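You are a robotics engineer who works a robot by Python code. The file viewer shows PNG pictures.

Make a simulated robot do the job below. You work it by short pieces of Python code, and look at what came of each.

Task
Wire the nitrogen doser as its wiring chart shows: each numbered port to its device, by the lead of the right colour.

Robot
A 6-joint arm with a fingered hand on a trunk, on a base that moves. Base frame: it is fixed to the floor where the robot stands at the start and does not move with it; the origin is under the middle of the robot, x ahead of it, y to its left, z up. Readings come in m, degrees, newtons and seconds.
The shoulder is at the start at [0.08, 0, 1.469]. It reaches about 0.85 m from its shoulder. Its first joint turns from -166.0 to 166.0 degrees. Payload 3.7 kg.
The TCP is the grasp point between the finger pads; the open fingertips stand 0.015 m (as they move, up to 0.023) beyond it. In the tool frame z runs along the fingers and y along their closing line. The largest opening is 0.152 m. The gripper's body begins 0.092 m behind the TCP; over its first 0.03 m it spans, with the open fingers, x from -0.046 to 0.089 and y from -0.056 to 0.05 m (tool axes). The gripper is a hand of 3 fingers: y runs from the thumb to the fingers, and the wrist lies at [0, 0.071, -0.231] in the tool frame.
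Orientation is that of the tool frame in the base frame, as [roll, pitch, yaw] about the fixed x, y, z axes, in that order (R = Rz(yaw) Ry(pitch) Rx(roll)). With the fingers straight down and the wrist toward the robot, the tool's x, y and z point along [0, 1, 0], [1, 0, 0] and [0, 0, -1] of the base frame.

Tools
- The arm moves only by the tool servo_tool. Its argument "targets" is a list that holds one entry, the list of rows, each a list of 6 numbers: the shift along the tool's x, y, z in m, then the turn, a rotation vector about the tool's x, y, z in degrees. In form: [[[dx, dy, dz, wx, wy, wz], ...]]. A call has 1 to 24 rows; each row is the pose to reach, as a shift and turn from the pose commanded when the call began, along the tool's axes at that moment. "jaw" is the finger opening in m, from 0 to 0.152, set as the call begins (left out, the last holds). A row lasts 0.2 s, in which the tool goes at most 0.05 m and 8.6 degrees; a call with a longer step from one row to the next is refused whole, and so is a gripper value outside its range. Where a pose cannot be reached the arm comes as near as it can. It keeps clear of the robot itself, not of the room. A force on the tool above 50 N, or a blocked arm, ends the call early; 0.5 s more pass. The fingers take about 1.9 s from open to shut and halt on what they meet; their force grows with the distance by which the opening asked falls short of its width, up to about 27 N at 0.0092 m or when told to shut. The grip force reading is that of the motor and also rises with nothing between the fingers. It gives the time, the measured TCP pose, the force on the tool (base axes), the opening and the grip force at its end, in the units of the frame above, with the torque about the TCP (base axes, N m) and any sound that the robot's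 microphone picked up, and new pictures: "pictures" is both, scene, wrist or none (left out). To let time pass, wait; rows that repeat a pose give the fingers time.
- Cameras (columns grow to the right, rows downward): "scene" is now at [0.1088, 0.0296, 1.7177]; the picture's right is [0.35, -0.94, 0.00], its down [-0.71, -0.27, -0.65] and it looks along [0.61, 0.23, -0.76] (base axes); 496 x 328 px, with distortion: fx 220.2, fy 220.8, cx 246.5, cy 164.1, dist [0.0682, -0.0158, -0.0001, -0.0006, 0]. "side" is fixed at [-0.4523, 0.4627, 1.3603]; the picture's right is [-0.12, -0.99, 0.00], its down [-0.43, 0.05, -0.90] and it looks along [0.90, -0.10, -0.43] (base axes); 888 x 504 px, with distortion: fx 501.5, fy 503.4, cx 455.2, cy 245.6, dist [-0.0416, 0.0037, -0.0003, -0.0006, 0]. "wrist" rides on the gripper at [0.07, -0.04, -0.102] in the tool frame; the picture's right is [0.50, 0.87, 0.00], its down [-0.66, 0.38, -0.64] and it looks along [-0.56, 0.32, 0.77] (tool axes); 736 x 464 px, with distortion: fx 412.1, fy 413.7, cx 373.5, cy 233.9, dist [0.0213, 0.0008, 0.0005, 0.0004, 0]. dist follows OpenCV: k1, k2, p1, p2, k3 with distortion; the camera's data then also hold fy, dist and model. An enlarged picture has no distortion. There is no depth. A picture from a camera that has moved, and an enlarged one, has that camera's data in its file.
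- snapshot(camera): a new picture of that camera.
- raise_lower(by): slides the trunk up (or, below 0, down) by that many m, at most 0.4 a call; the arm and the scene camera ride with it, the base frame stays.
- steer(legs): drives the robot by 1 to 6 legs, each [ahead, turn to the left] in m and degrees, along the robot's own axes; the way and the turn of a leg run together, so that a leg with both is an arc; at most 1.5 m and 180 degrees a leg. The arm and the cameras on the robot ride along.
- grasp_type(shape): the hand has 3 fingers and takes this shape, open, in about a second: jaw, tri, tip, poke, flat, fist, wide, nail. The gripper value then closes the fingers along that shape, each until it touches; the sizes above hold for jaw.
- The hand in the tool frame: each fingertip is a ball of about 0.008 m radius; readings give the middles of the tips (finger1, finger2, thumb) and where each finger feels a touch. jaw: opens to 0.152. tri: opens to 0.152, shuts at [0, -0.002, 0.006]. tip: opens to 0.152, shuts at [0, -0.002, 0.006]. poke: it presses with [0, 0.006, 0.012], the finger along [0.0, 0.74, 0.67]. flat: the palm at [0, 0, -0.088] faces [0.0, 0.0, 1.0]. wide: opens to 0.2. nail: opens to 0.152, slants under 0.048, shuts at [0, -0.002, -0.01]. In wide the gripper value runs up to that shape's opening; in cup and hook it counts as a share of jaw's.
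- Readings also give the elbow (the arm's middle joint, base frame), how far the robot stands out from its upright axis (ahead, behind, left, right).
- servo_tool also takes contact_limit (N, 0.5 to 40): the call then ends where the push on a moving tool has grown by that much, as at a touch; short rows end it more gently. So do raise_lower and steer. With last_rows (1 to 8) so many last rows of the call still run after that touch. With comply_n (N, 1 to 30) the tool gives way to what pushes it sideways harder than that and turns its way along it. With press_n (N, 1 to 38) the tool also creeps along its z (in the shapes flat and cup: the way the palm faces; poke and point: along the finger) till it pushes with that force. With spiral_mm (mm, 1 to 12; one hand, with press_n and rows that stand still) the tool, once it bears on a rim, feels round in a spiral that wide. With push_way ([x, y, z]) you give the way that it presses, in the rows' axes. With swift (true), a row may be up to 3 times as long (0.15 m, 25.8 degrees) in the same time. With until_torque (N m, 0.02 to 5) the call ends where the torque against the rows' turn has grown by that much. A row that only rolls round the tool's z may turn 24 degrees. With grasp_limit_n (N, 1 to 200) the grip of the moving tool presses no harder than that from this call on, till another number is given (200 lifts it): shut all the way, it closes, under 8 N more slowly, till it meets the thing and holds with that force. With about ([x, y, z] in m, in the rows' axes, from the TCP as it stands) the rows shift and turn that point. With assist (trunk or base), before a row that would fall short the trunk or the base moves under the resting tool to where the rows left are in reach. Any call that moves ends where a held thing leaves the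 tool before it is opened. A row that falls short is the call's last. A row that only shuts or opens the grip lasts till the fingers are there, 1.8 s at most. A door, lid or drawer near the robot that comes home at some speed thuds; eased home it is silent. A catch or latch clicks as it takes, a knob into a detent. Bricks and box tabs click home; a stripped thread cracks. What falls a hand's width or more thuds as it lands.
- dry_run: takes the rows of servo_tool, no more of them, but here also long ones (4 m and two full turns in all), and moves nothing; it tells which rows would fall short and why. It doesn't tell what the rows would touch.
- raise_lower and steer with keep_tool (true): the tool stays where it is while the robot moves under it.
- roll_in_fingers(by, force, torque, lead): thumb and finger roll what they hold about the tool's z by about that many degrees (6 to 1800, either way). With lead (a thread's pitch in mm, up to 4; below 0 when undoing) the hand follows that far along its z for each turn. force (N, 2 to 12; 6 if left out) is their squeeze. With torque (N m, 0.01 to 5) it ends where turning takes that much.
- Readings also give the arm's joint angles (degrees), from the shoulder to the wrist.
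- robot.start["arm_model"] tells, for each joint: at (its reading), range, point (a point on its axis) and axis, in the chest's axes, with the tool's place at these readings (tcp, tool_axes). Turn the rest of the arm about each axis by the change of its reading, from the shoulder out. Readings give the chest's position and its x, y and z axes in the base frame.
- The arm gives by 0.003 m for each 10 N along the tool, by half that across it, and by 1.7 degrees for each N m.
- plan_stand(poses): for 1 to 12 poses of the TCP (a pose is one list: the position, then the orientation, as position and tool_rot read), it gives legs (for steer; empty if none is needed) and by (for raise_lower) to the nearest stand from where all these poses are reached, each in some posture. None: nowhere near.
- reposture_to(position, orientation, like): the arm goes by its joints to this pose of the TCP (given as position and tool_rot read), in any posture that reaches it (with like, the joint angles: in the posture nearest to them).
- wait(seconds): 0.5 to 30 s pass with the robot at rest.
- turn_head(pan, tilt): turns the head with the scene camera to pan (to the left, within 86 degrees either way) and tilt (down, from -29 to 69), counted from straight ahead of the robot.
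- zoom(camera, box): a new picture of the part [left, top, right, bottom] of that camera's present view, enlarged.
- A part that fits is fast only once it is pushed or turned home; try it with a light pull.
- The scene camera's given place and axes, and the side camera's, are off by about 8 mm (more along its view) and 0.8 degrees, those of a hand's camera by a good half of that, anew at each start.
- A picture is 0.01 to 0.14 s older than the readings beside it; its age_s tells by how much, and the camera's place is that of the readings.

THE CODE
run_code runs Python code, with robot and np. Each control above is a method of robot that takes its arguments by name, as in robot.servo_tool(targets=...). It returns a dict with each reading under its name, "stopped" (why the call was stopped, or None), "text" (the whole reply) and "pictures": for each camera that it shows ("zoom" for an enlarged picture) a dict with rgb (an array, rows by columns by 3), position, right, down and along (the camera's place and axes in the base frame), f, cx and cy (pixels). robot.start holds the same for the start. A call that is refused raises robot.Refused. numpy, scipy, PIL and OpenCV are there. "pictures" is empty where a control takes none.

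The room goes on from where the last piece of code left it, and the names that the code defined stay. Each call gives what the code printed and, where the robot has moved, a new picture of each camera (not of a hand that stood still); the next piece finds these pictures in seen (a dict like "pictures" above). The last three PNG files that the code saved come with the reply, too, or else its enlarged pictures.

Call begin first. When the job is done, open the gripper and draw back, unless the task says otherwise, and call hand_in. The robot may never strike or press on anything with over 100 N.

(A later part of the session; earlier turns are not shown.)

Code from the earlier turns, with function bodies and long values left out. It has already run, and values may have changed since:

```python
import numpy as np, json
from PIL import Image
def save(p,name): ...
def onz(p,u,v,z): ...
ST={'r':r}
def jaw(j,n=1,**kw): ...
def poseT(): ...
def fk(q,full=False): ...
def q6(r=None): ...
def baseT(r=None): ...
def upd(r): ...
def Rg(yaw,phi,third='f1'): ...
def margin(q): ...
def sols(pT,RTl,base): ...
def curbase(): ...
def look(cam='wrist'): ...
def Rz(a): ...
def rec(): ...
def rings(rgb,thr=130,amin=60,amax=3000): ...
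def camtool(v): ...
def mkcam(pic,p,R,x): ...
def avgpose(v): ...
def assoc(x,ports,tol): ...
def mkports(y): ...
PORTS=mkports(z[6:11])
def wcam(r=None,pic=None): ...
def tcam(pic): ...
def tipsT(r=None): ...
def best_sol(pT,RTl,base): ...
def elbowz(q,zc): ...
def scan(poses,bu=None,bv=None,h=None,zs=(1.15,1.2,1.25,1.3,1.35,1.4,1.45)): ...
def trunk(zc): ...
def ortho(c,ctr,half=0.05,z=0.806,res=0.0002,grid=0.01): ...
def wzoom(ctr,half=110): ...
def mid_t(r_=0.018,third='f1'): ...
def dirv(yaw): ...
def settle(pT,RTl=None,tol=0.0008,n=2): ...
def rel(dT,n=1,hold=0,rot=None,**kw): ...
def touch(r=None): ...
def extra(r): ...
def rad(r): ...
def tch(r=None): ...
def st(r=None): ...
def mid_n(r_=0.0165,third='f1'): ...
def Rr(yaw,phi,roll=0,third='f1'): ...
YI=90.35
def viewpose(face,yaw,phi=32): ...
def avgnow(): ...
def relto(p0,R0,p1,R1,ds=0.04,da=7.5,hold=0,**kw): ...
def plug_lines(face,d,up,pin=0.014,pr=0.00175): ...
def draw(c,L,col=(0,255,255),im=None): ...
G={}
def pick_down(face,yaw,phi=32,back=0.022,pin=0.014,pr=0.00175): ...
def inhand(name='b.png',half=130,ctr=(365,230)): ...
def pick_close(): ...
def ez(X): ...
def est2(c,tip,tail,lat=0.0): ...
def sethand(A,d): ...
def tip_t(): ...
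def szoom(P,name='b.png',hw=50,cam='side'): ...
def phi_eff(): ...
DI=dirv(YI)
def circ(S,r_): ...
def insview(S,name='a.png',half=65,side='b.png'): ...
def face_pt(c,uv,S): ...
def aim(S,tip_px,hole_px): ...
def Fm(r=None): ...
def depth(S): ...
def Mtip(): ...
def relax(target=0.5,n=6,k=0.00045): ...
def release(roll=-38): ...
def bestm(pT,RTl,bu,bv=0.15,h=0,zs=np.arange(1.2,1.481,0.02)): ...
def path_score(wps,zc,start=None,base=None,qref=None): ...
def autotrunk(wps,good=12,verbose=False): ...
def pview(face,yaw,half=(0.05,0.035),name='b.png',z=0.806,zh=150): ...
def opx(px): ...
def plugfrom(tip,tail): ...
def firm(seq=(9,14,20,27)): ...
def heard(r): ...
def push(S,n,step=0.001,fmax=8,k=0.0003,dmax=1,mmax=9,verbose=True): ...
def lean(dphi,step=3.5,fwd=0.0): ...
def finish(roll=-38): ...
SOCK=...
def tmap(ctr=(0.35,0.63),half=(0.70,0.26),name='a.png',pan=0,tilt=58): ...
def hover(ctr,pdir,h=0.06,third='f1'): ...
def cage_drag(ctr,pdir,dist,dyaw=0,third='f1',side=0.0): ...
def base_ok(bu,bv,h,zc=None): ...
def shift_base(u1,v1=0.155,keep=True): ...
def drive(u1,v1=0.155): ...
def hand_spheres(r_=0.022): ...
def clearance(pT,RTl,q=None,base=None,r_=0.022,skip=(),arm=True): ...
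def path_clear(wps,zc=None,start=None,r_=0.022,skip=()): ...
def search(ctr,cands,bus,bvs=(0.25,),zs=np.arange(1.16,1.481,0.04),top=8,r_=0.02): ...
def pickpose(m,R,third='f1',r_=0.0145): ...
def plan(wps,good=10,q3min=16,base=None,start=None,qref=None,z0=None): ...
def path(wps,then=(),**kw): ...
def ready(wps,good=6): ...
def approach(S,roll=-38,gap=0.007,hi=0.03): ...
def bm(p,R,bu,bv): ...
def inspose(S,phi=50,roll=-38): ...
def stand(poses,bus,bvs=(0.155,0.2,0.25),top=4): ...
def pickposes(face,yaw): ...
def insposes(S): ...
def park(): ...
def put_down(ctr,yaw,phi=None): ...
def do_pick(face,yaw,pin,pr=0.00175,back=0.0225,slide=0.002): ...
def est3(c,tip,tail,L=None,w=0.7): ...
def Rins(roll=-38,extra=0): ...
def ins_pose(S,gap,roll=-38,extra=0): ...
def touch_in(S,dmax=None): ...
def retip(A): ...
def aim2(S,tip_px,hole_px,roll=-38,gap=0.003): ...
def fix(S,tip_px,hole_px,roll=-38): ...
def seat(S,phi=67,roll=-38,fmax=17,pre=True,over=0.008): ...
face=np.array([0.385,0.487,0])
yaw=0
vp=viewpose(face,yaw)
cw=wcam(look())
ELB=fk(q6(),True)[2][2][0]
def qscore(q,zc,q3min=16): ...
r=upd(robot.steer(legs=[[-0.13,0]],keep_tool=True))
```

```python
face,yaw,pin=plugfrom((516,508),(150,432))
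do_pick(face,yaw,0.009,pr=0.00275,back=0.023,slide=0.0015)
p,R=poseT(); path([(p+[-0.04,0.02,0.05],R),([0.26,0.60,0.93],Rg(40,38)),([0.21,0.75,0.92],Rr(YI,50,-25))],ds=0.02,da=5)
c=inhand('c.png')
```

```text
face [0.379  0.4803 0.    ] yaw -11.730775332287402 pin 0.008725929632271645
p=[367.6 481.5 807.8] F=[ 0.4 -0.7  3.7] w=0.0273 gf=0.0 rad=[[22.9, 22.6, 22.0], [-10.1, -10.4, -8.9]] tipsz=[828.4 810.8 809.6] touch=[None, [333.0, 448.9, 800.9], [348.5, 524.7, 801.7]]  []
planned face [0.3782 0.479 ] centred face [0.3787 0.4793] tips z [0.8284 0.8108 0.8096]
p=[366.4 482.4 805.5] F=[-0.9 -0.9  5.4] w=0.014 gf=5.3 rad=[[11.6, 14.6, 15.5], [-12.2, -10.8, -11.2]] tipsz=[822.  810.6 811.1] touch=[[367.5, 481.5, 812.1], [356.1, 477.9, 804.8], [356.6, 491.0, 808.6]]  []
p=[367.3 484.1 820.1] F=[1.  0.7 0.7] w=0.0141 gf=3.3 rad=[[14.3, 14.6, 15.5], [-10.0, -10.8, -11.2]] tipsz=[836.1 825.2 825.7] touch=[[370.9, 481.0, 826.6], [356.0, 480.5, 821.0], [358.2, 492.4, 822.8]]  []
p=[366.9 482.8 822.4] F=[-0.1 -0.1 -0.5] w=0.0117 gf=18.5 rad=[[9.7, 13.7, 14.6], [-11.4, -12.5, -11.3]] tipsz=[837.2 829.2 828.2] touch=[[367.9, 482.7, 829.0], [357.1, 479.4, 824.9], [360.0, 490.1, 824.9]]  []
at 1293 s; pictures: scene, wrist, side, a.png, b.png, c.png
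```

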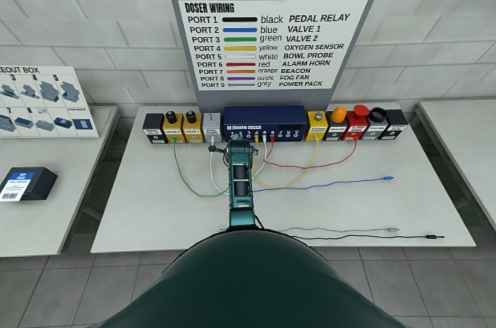

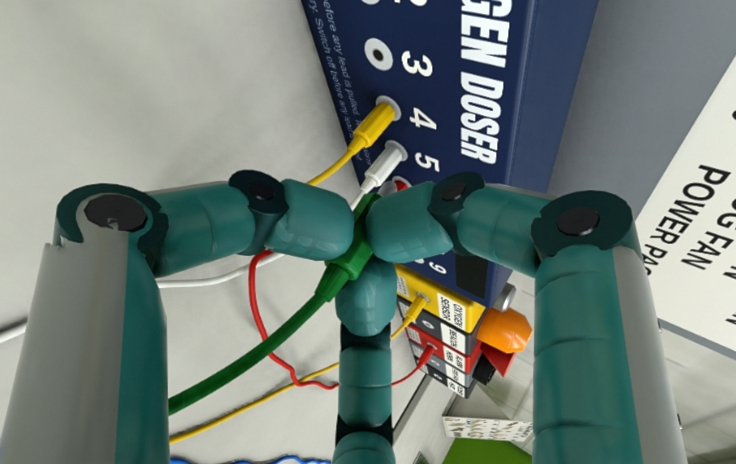

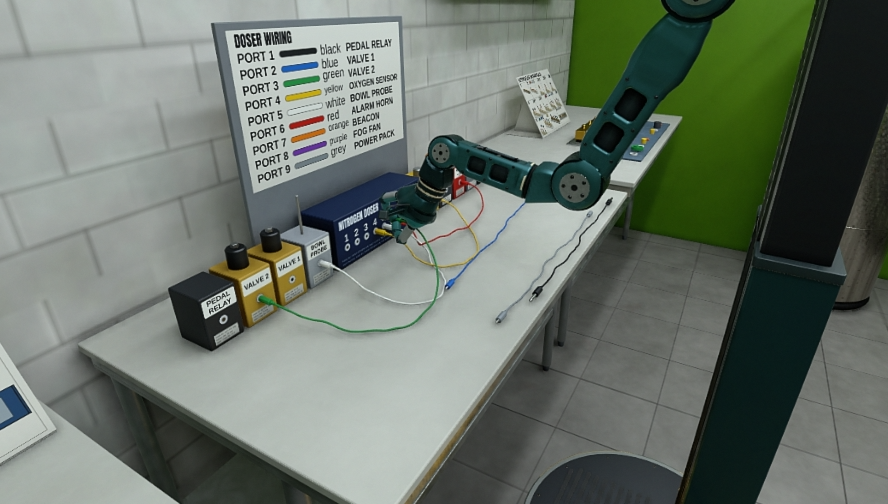

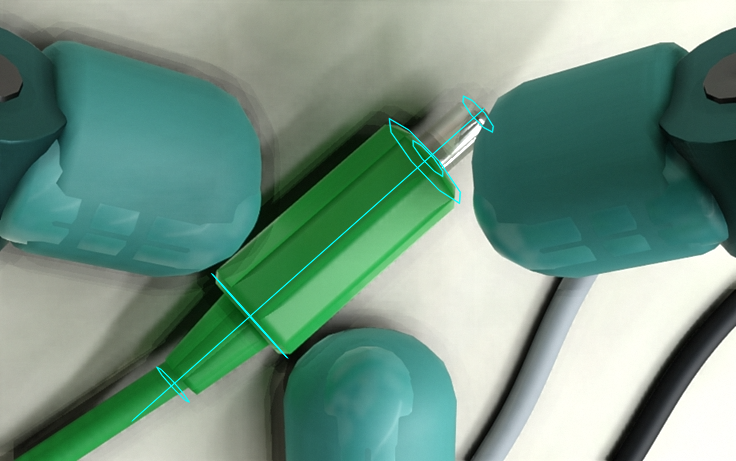

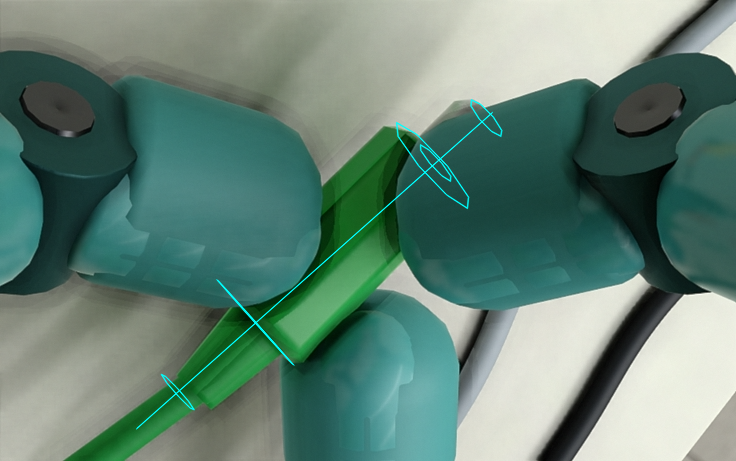

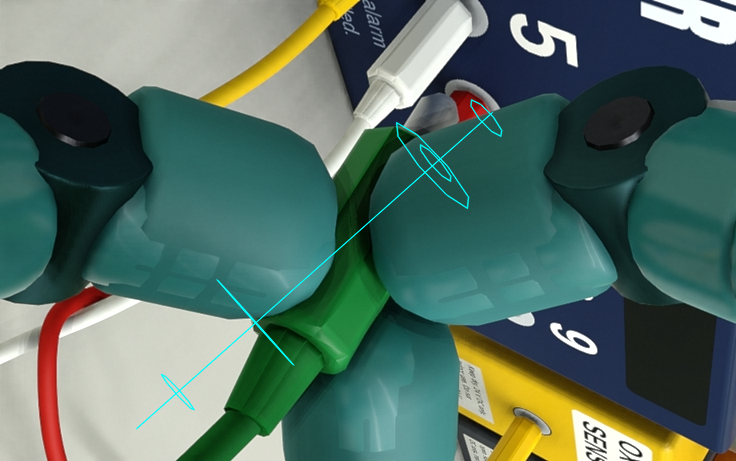

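```python
est3(c,(451,97),(244,422))
PORTS[:,2]=0.8495
S=PORTS[2].copy(); RL=-38; approach(S,roll=RL)
```

```text
len0 48.6 skew -1.8 tip [12.9 -0.7 16.5] tail [-13.2   0.3 -23.3] phi 56.7
p=[228.4 827.5 848.1] F=[ 0.2  0.1 -0.8] w=0.0114 gf=18.8 rad=[[10.4, 13.5, 13.5], [-10.8, -11.1, -11.8]] tipsz=[859.  855.1 841.3] touch=[[223.4, 826.5, 853.4], [233.5, 816.9, 851.6], [224.0, 816.9, 844.1]]  []
tip-socket mm [ 0.8 -6.6 -0.7]
at 1300 s; pictures: scene, wrist, side, a.png
```

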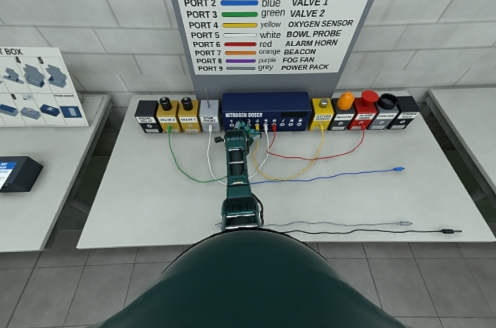

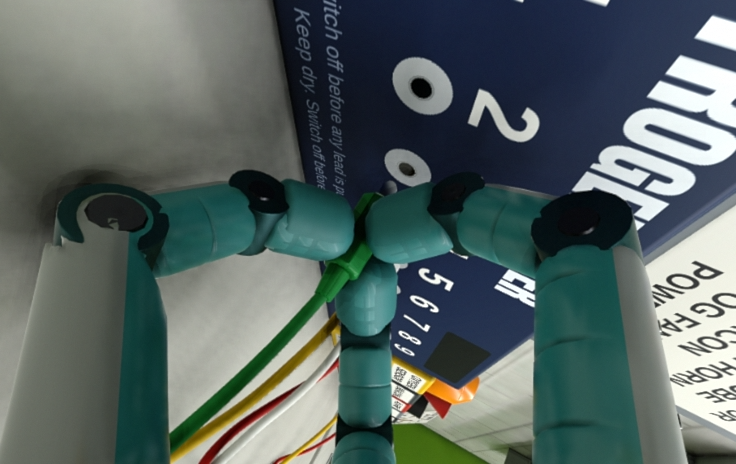

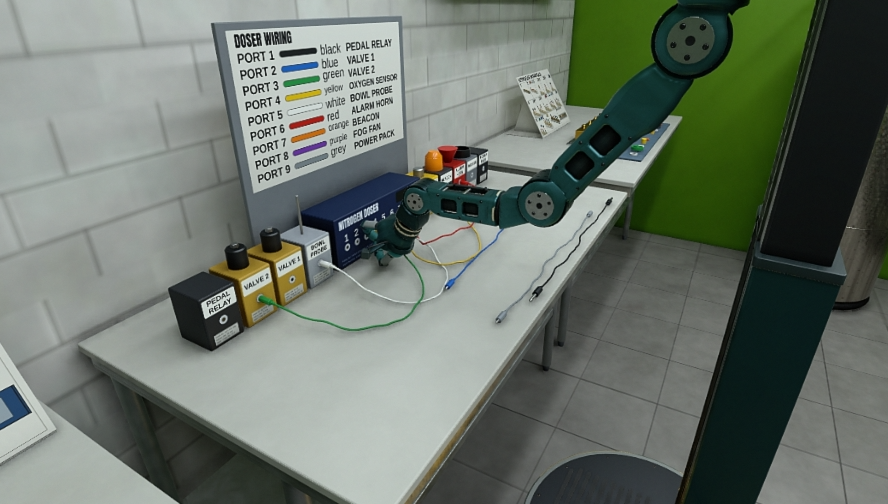

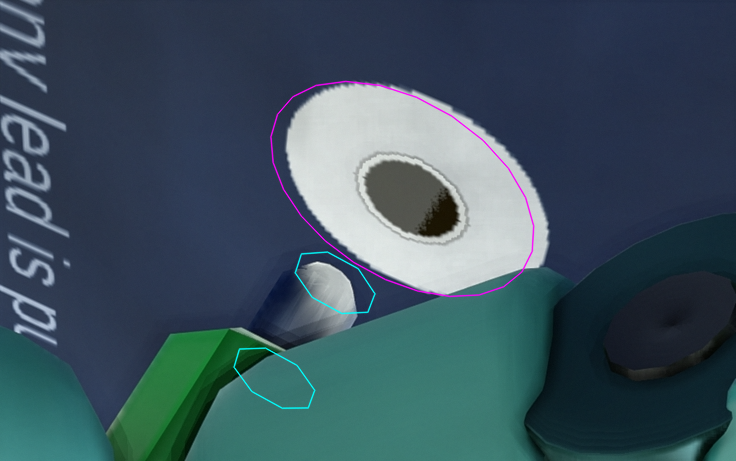

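```python
def enter(S,tip,hole,roll):
    aim2(S,tip,hole,roll=roll); Image.open('a.png').save('b.png')
    push(S,8,fmax=4.5,dmax=G['pin']-0.005,mmax=0.12); st(); insview(S,side=None,half=62)
enter(S,(335,272),(411,198),RL)
```

```text
hole [227.  853.5 850.3] tip->hole [-1.1  6.6  1.9] phi 57.6
F [ 0.2 -0.2  0.1] depth 1.8
tip-socket mm [-0.1  1.6  0.8]
d2.1 F[ 0.1 -1.7  0.1] M0.02  | d4.9 F[ 0.  -2.4  0.1] M0.01 
push -> depth
p=[227.7 837.6 849.1] F=[ 0.  -2.4  0.1] w=0.0106 gf=24.3 rad=[[8.7, 13.5, 13.5], [-12.2, -11.1, -11.8]] tipsz=[859.7 855.9 842.2] touch=[[221.6, 835.5, 854.8], [232.4, 827.5, 852.0], [222.7, 827.4, 844.8]]  []
tip-socket mm [0.2 4.1 0.2]
at 1309 s; pictures: scene, wrist, side, b.png, a.png
```

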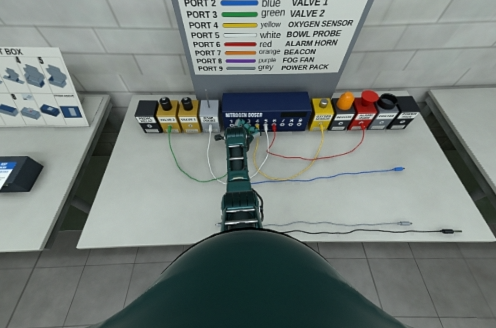

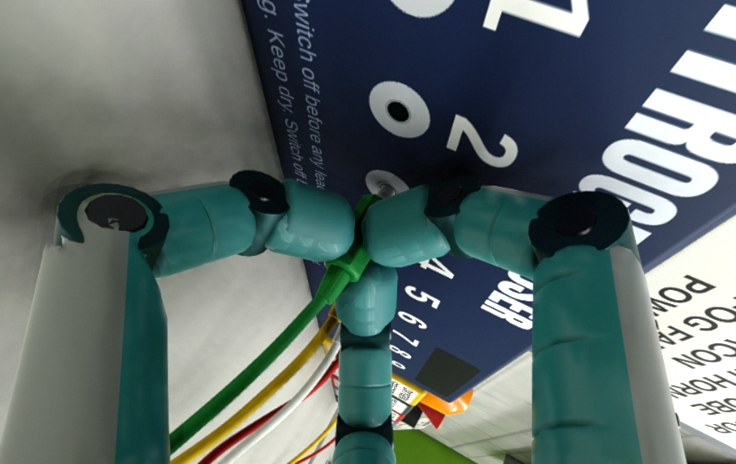

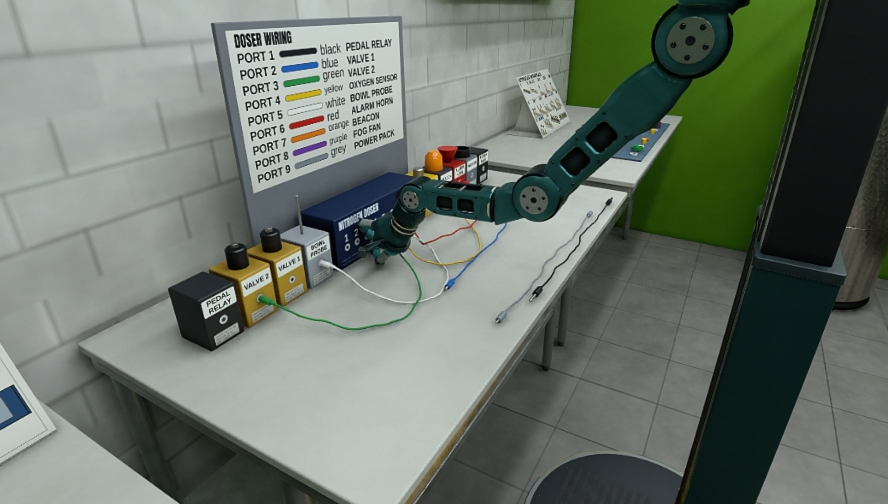

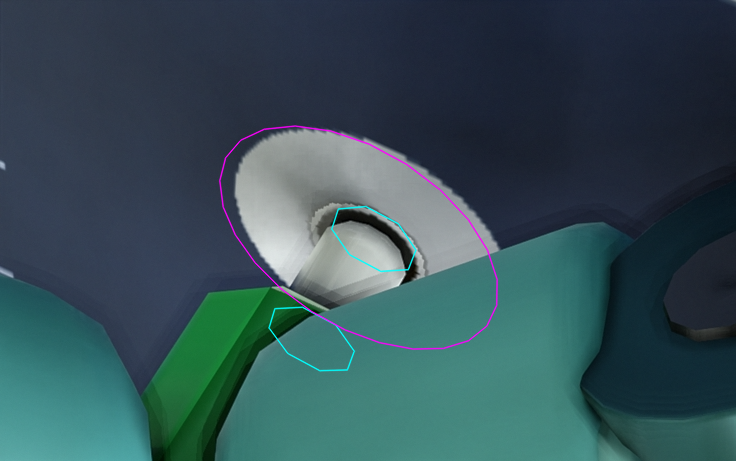

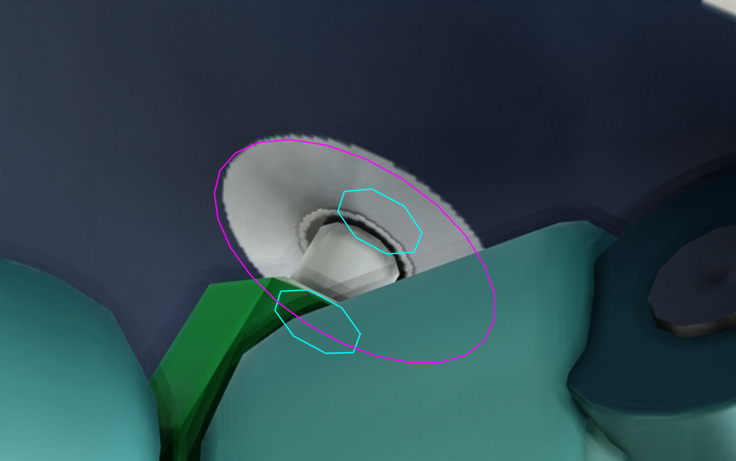

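```python
def snapped(): return 'snap' in ' '.join(heard(ST['r']))
def seat2(S,roll=-38,phi=67,fmax=17,over=0.006,pre=8.5):
    res=push(S,10,fmax=pre,mmax=0.15,k=0.00015,dmax=G['pin']+0.002)
    while not snapped() and phi_eff()<phi-0.5:
        lean(min(2.5,phi-phi_eff()),step=2.6)
        if snapped(): break
        if -Fm()@DI<pre-2: push(S,3,fmax=pre-1.5,k=0.00012,dmax=G['pin']+over)
        if depth(S)>G['pin']+over: break
    if not snapped(): res=push(S,22,fmax=fmax,k=0.00012,dmax=G['pin']+over)
    if snapped(): print('SNAP'); finish(roll); return True
    insview(S,side=None); return False
seat2(S,RL)
```

```text
d5.2 F[-0.1 -4.4  0. ] M0.04  | d5.5 F[-0.6 -5.   0.2] M0.04  | d5.6 F[-0.1 -4.6  0.2] M0.02  | d5.8 F[-0.1 -6.1  0.4] M0.02  | d6.8 F[ 0.1 -7.3  1. ] M0.04  | d6.9 F[-0.3 -7.9  0.2] M0.05  | d7.2 F[ 0.2 -9.4  1.2] M0.02 
push -> force
lean F[ 0.4 -7.8 -0.4]  phi 60.1
lean F[ 0.2 -7.5 -0.9]  phi 62.6
lean F[ 1.7 -7.4 -1.6]  phi 65.1
lean F[ 1.6 -7.5 -1.6]  phi 67.0
d7.7 F[ 1.5 -9.3 -1.4] M0.09  | d7.8 F[  1.1 -11.4  -1.1] M0.11  | d6.7 F[  0.2 -12.8  -0.4] M0.22  | d6.8 F[ -0.2 -14.6   0.3] M0.28  | d6.8 F[  1.1 -15.1   0.1] M0.23  | d11.8 F[  0.4 -15.    1.4] M0.28  | d12.5 F[ -0.3 -11.    1.5] M0.19 heard: snap
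push -> heard
SNAP
relaxed F [-0.7  0.2  0.2] M [-0.03 -0.05 -0.01] d 13.1
p=[226.2 845.1 851.9] F=[-0.6 -0.6  1. ] w=0.0192 gf=0.1 rad=[[11.9, 19.5, 16.6], [-12.1, -11.9, -11.0]] tipsz=[864.4 858.9 840.3] touch=[[203.4, 853.1, 881.0], [261.5, 824.6, 855.7], None]  []
p=[226.1 839.1 850.4] F=[-0.2 -0.3  0.9] w=0.0192 gf=0.0 rad=[[16.7, 17.3, 18.0], [-11.2, -11.4, -9.9]] tipsz=[865.6 856.3 837.2] touch=[None, None, [190.6, 786.3, 799.7]]  []
p=[218.1 826.4 860.9] F=[-0.9 -0.1 -0.5] w=0.0254 gf=0.1 rad=[[20.7, 20.6, 21.2], [-9.9, -9.8, -9.8]] tipsz=[878.3 866.4 844.8] touch=None  []
p=[206.5 816.3 896. ] F=[ 0.1 -0.  -0.1] w=0.0254 gf=0.1 rad=[[20.7, 20.6, 21.2], [-9.9, -9.8, -9.8]] tipsz=[913.3 901.5 879.9] touch=None  []
at 1346 s; pictures: scene, wrist, side, a.png
```

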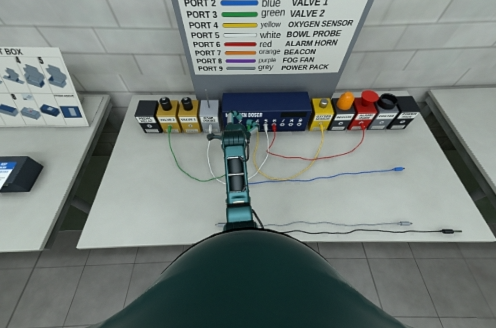

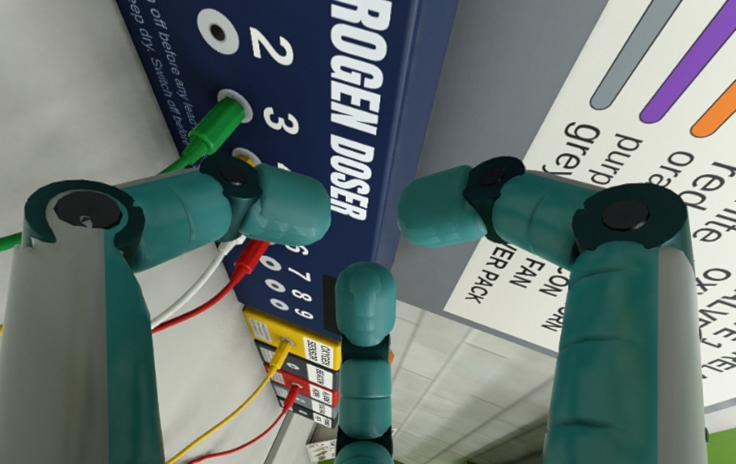

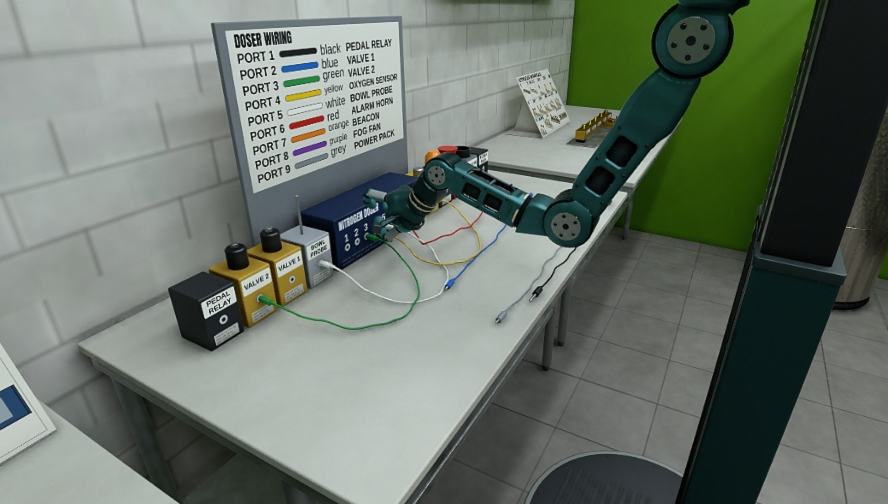

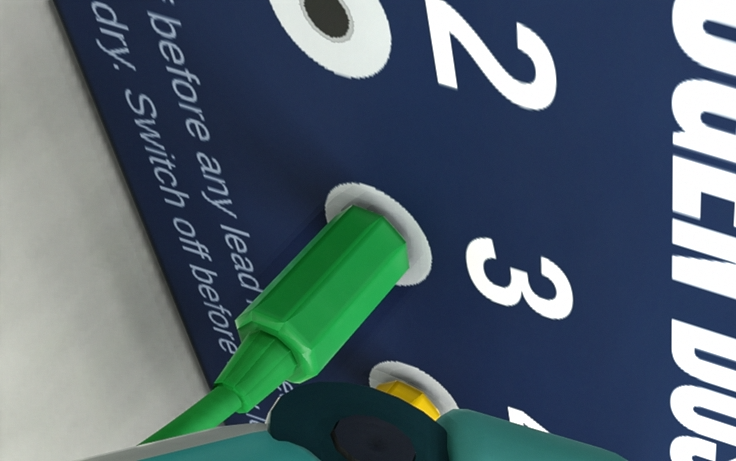

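```python
path([([0.20,0.74,0.98],Rr(YI,55,-20)),([0.15,0.62,0.95],Rg(100,25))])
cw=wcam(look()); Image.fromarray(ortho(cw,(0.22,0.58),(0.16,0.11),res=0.0004,grid=0.02,z=0.803)).save('b.png')
tmap()
```

```text
at 1352 s; pictures: scene, wrist, side, b.png, a.png
```

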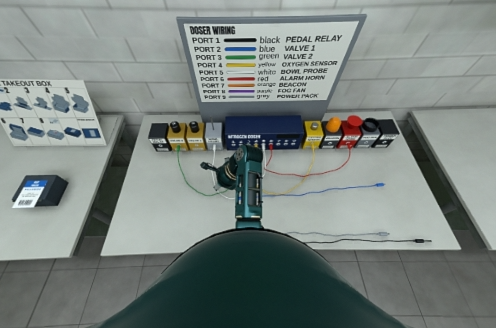

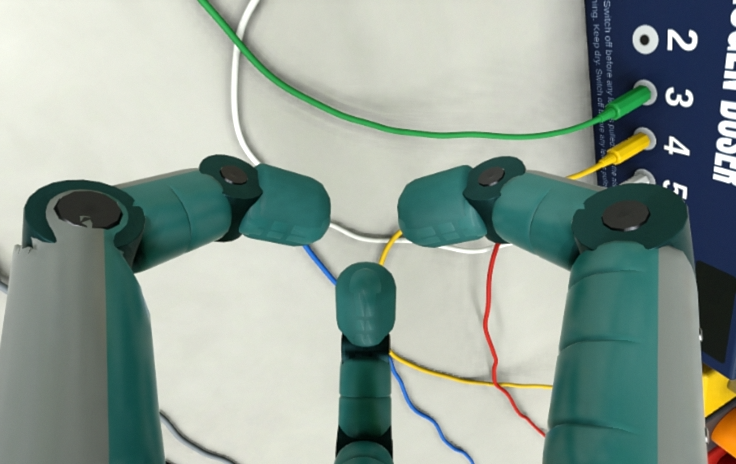

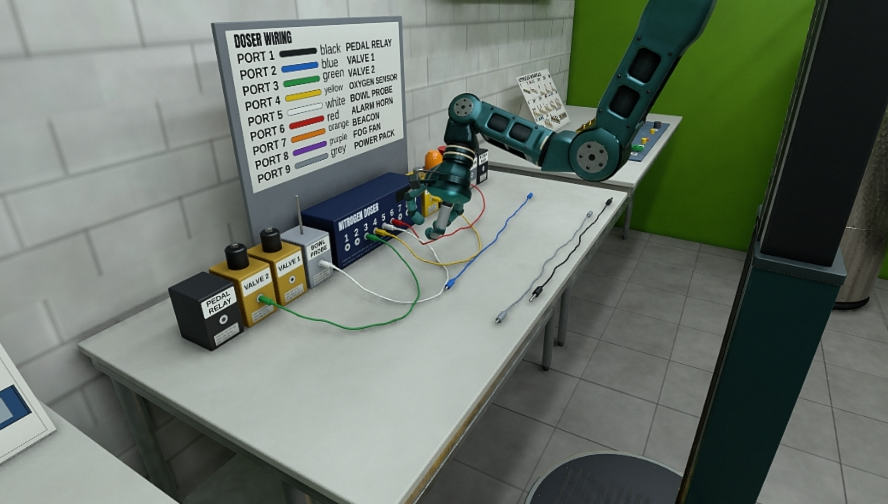

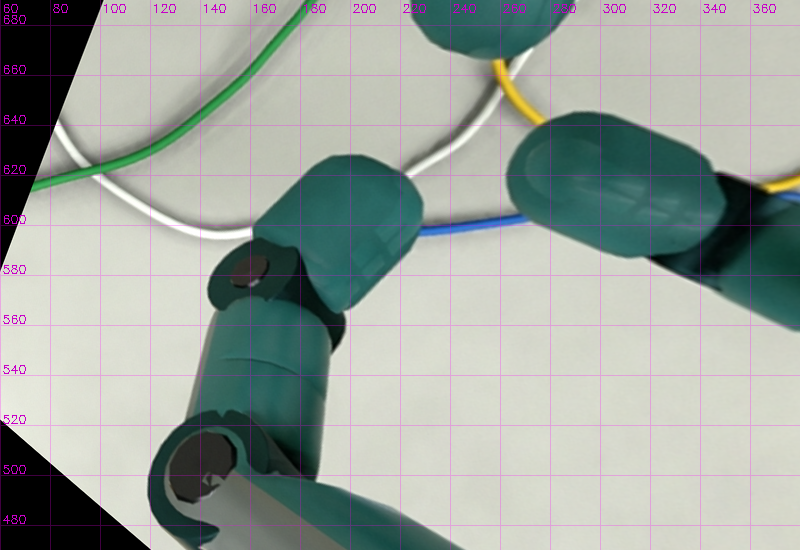

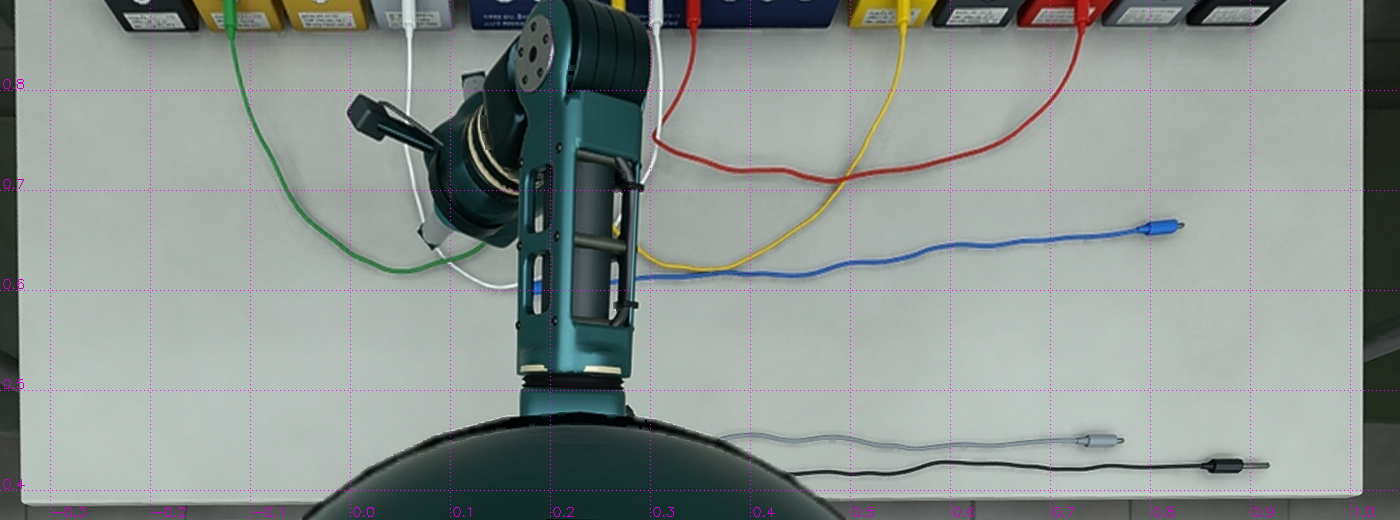

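```python
ctr=np.array([0.19,0.595])
for th in ('f1','f2','th'):
    print(th)
    p0,R0=hover(ctr,-90,0,th); pe=p0+[0.0,-0.07,0]
    stand([hover(ctr,-90,0.05,th),(p0,R0),(pe,Rz(-25)@R0)],np.arange(0.0,0.7,0.1),bvs=(0.11,0.2,0.27),top=3)
for yw in (180,165,150,135):
    print(yw); stand(pickposes([0.176,0.53],yw)+insposes(SOCK['v1']),np.arange(0.1,0.6,0.05),bvs=(0.11,0.2,0.25),top=2)
print('A'); stand([(np.array([0.19,0.595,0.8115]),Rg(90,0,'th')),(np.array([0.19,0.53,0.83]),Rg(60,0,'th'))],np.arange(0.0,0.7,0.1),bvs=(0.0,0.11,0.2),top=3)
szoom([0.19,0.6,0.8],'a.png',hw=74)
```

```text
f1
(38, 0.0, 0.11, [40, 38, 40])
(36, 0.1, 0.11, [42, 41, 36])
(33, 0.0, 0.2, [33, 40, 44])
f2
(37, 0.2, 0.11, [37, 38, 44])
(31, 0.1, 0.11, [31, 31, 45])
(27, 0.3, 0.11, [41, 42, 27])
th
(1, 0.5, 0.27, [1, 5, 24])
(-2, 0.6, 0.27, [2, -2, 23])
(-4, 0.0, 0.2, [1, -4, 2])
180
(0, 0.4, 0.25, [11, 0, 23, 32])
(-2, 0.1, 0.11, [11, -2, 38, 42])
165
(9, 0.4, 0.25, [17, 9, 23, 32])
(4, 0.35, 0.25, [12, 4, 31, 40])
150
(16, 0.4, 0.25, [21, 16, 23, 32])
(10, 0.35, 0.2, [18, 10, 25, 35])
135
(15, 0.35, 0.2, [21, 15, 25, 35])
(15, 0.4, 0.25, [15, 15, 23, 32])
A
(38, 0.4, 0.11, [38, 44])
(37, 0.5, 0.11, [42, 37])
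(34, 0.4, 0.2, [43, 34])
at 1352 s; pictures: a.png
```

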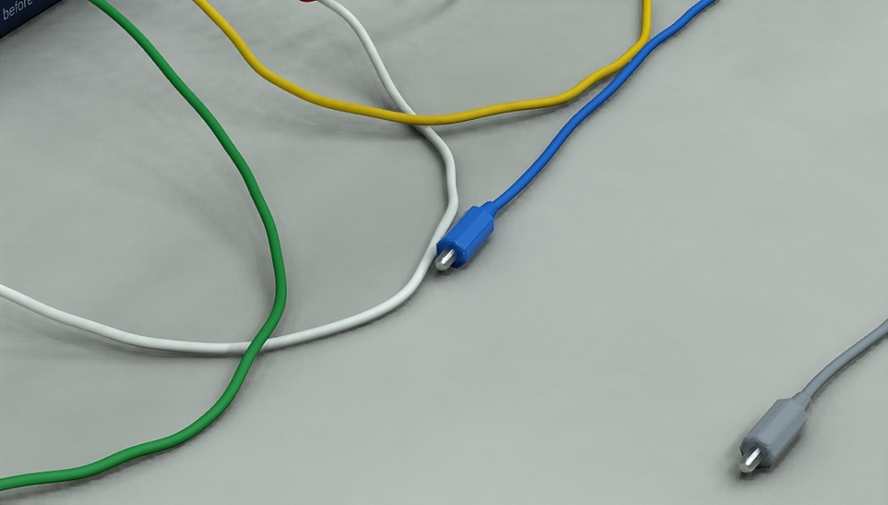

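```python
jaw(0.03)
hp=hover(ctr,-90,0.05,'f2')
path([(hp[0]+[0,0,0.04],hp[1]),hp])
pview(ctr+[-0.012,0],180 ) if False else pview([ctr[0]-0.012,ctr[1],0],180,half=(0.05,0.04),zh=200); print(q6())
```

```text
[  4.7  23.6  57.7  35.9 -77.  111.4]
at 1356 s; pictures: scene, wrist, side, b.png
```

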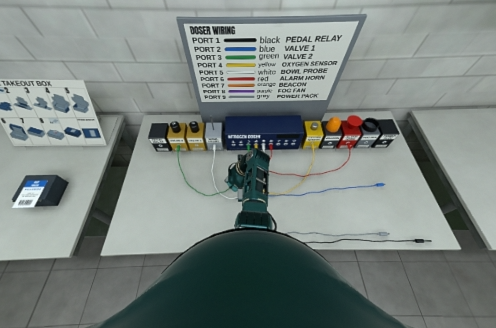

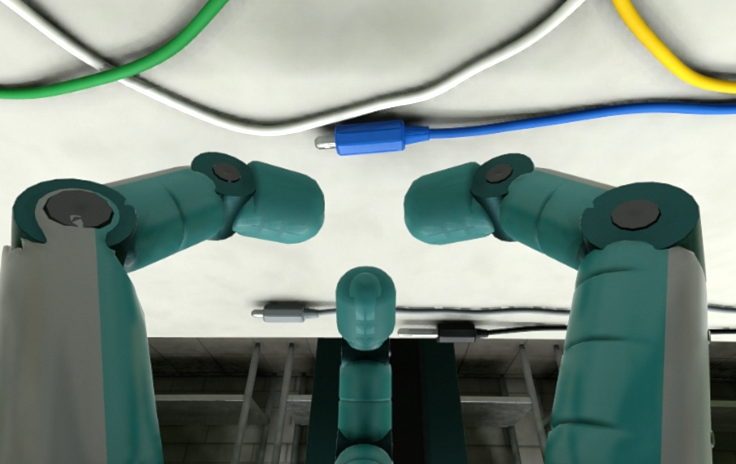

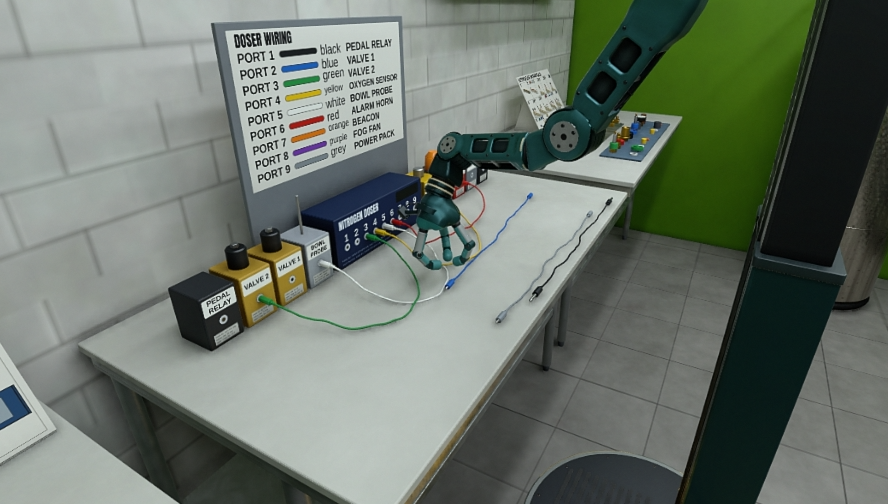

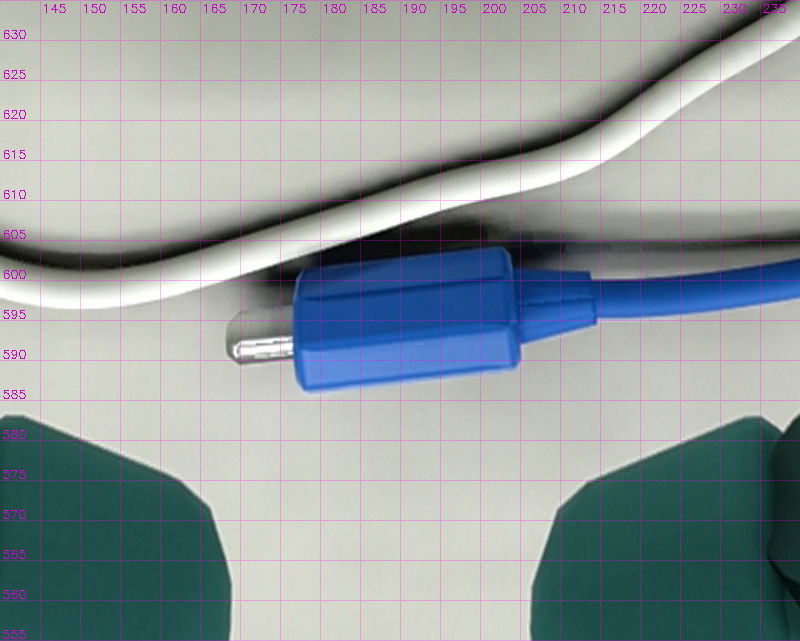

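```python
def cage_drag(ctr,pdir,dist,dyaw=0,third='f1',side=0.0):
    p,R=hover(ctr,pdir,0.012,third); lo=p-[0,0,0.012]; c0=np.array([ctr[0],ctr[1],lo[2]])
    c1=c0+dist*dirv(pdir)+side*dirv(pdir+90); Re=Rz(dyaw)@R; pe=c1+Rz(dyaw)@(lo-c0)
    path([(p+[0,0,0.01],R)]); ready([(p,R),(lo,R),(pe,Re)],good=5); look(); p0,R0=avgnow()
    relto(p0,R0,p,R,hold=1)
    r=rel([0,0,-0.012],n=6,contact_limit=2); st()
    if r['stopped']: raise RuntimeError('touch')
    r=jaw(0.018,n=3,grasp_limit_n=4)
    n=int(max(np.hypot(dist,side)/0.006,abs(dyaw)/4))+1
    r=rel(pe-lo,n=min(n,24),rot=[0,0,dyaw],contact_limit=4); st()
    zp=wzoom((365,230),160); save(zp,'a.png')
    r=jaw(0.028,n=2); r=rel([0,0,0.04],n=2); return c1
c1=cage_drag([0.1905,0.595],-84,0.07,dyaw=-32,third='f2',side=-0.01)
pview([c1[0]-0.012,c1[1],0],180,half=(0.07,0.05),zh=230)
```

```text
p=[191.4 598.8 807. ] F=[ 0.7 -0.7  0.1] w=0.0285 gf=0.1 rad=[[22.5, 22.7, 23.3], [-10.0, -9.7, -10.4]] tipsz=[814.3 821.2 814.8] touch=None  []
p=[188.1 526.9 806.9] F=[-0.1  1.  -0.6] w=0.0177 gf=0.1 rad=[[17.4, 17.8, 17.1], [-10.0, -10.4, -10.0]] tipsz=[814.8 820.7 815.1] touch=None  []
at 1366 s; pictures: scene, wrist, side, a.png, b.png
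```

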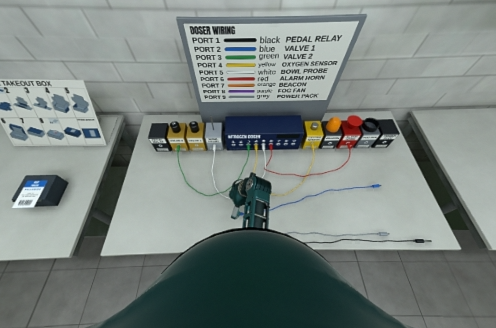

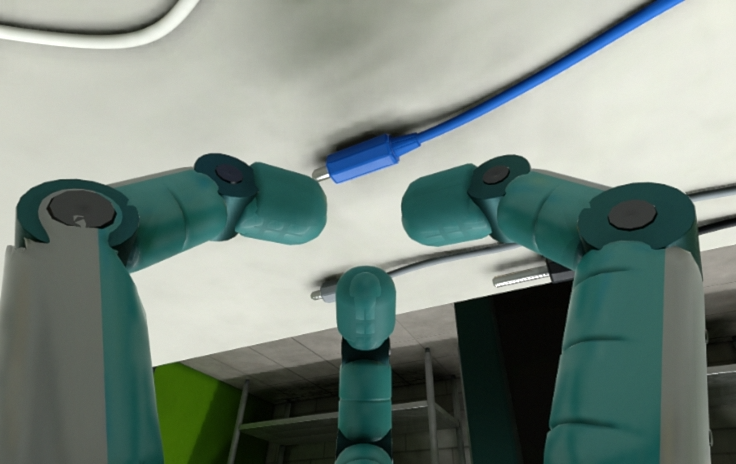

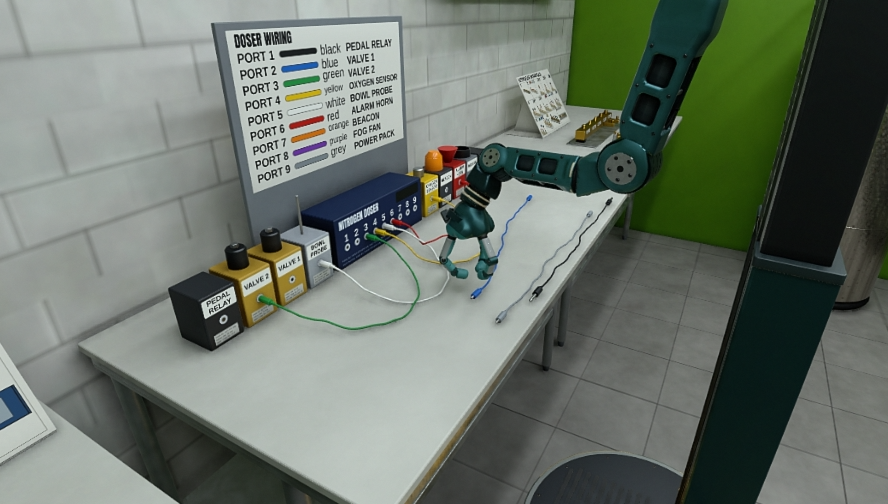

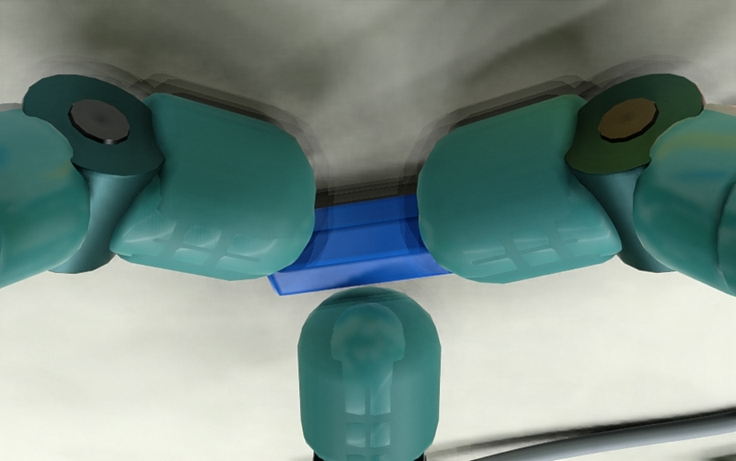

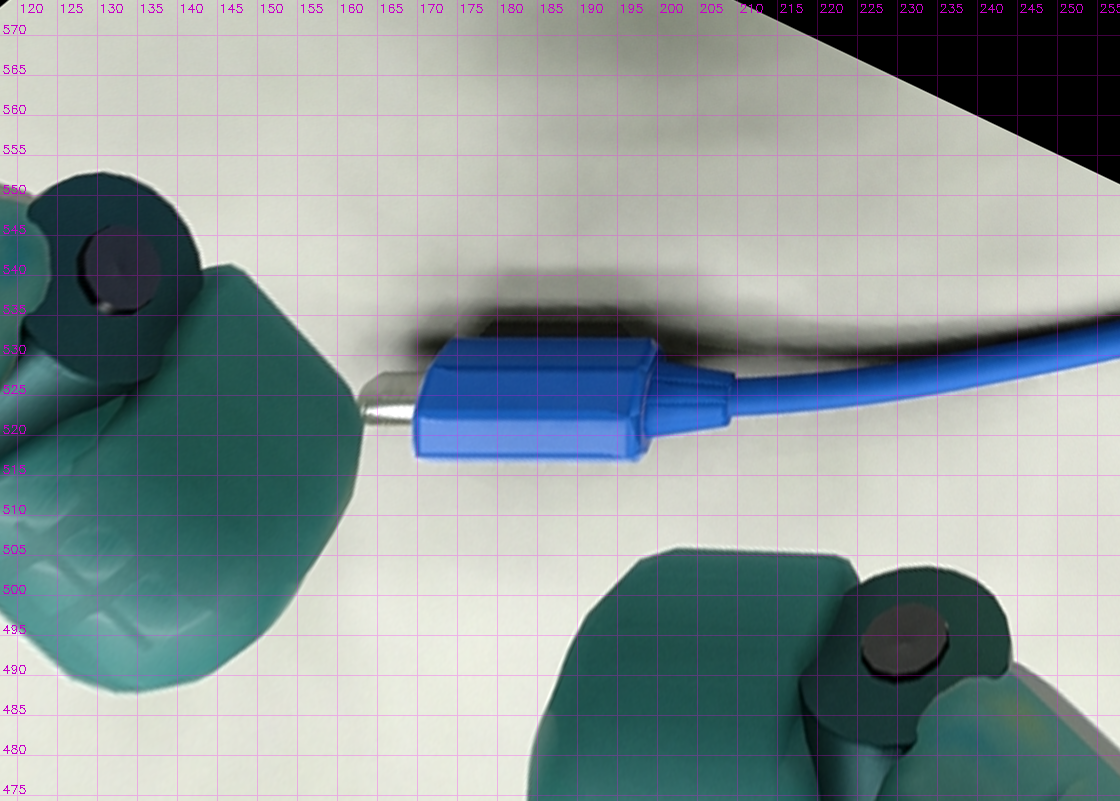

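```python
face=np.array([0.171,0.5245,0]); yaw=180
pk=lambda face,yaw:[(np.array([face[0],face[1],z])-0.012*dirv(yaw),Rg(yaw,32)) for z in (0.805,0.845)]
stand(pk(face,yaw)+insposes(SOCK['v1']),np.arange(0.36,0.6,0.03),bvs=(0.2,0.25,0.27),top=5)
path([([0.18,0.60,1.0],Rg(100,25))]); park(); drive(0.47,0.255)
```

```text
(6, 0.42, 0.27, [14, 6, 21, 32])
(5, 0.42, 0.25, [14, 5, 11, 30])
(3, 0.39, 0.25, [11, 3, 26, 35])
(3, 0.39, 0.27, [12, 3, 27, 36])
(1, 0.36, 0.2, [10, 1, 24, 32])
Traceback (most recent call last):
  File "code148", line 4, in <module>
    path([([0.18,0.60,1.0],Rg(100,25))]); park(); drive(0.47,0.255)
    ~~~~^^^^^^^^^^^^^^^^^^^^^^^^^^^^^^^^
  File "code110", line 50, in path
    if worst<1.5: raise RuntimeError(f'no path {worst:.1f}')
                  ^^^^^^^^^^^^^^^^^^^^^^^^^^^^^^^^^^^^^^^^^^
RuntimeError: no path -4.5
at 1366 s; pictures: none, as the robot has not moved
```

```python
def park():
    bu,bv,h=baseT(); p,R=poseT(); goal=([bu-0.06,bv+0.57,1.06],Rr(95,55,-15))
    up=(np.array([p[0],p[1],max(p[2],0.90)]),R)
    for mid in ([],[([bu-0.06,bv+0.55,0.96],Rg(95,35))],[([(p[0]+bu)/2,bv+0.58,0.95],Rg(95,35))]):
        w=[up]+mid+[goal]
        if plan(w)[0]>=2 and path_clear(w)[0]>0.015: return path(w)
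    raise RuntimeError('no way to park')
park(); drive(0.43,0.265)
R=Rg(yaw,32); hp=np.array([face[0],face[1],0.848])-0.008*dirv(yaw)+0.025*dirv(yaw+90)
w=[([0.22,0.66,0.97],Rg(125,35)),(hp+[0,0.02,0.03],Rg(165,32)),(hp,R)]; print(plan(w)[0]); path(w)
jaw(0.028,grasp_limit_n=5); pview(face,yaw); print(q6(),curbase()[0])
```

```text
t=1378.1 T=[0.3645 0.8409 1.0573] F=[-0.4 -0.2 -0.3] w=0.0278 gf=0.1 J=[-5.3, 8.5, 0.0, 112.0, 20.9, -92.8, 45.1] [ 0.431  0.27  -0.2  ]
7.413533244431662
[ -36.5   -5.    90.5   27.6 -107.7   -0.5] [0.4277 0.2695 1.4602]
at 1383 s; pictures: scene, wrist, side, b.png
```

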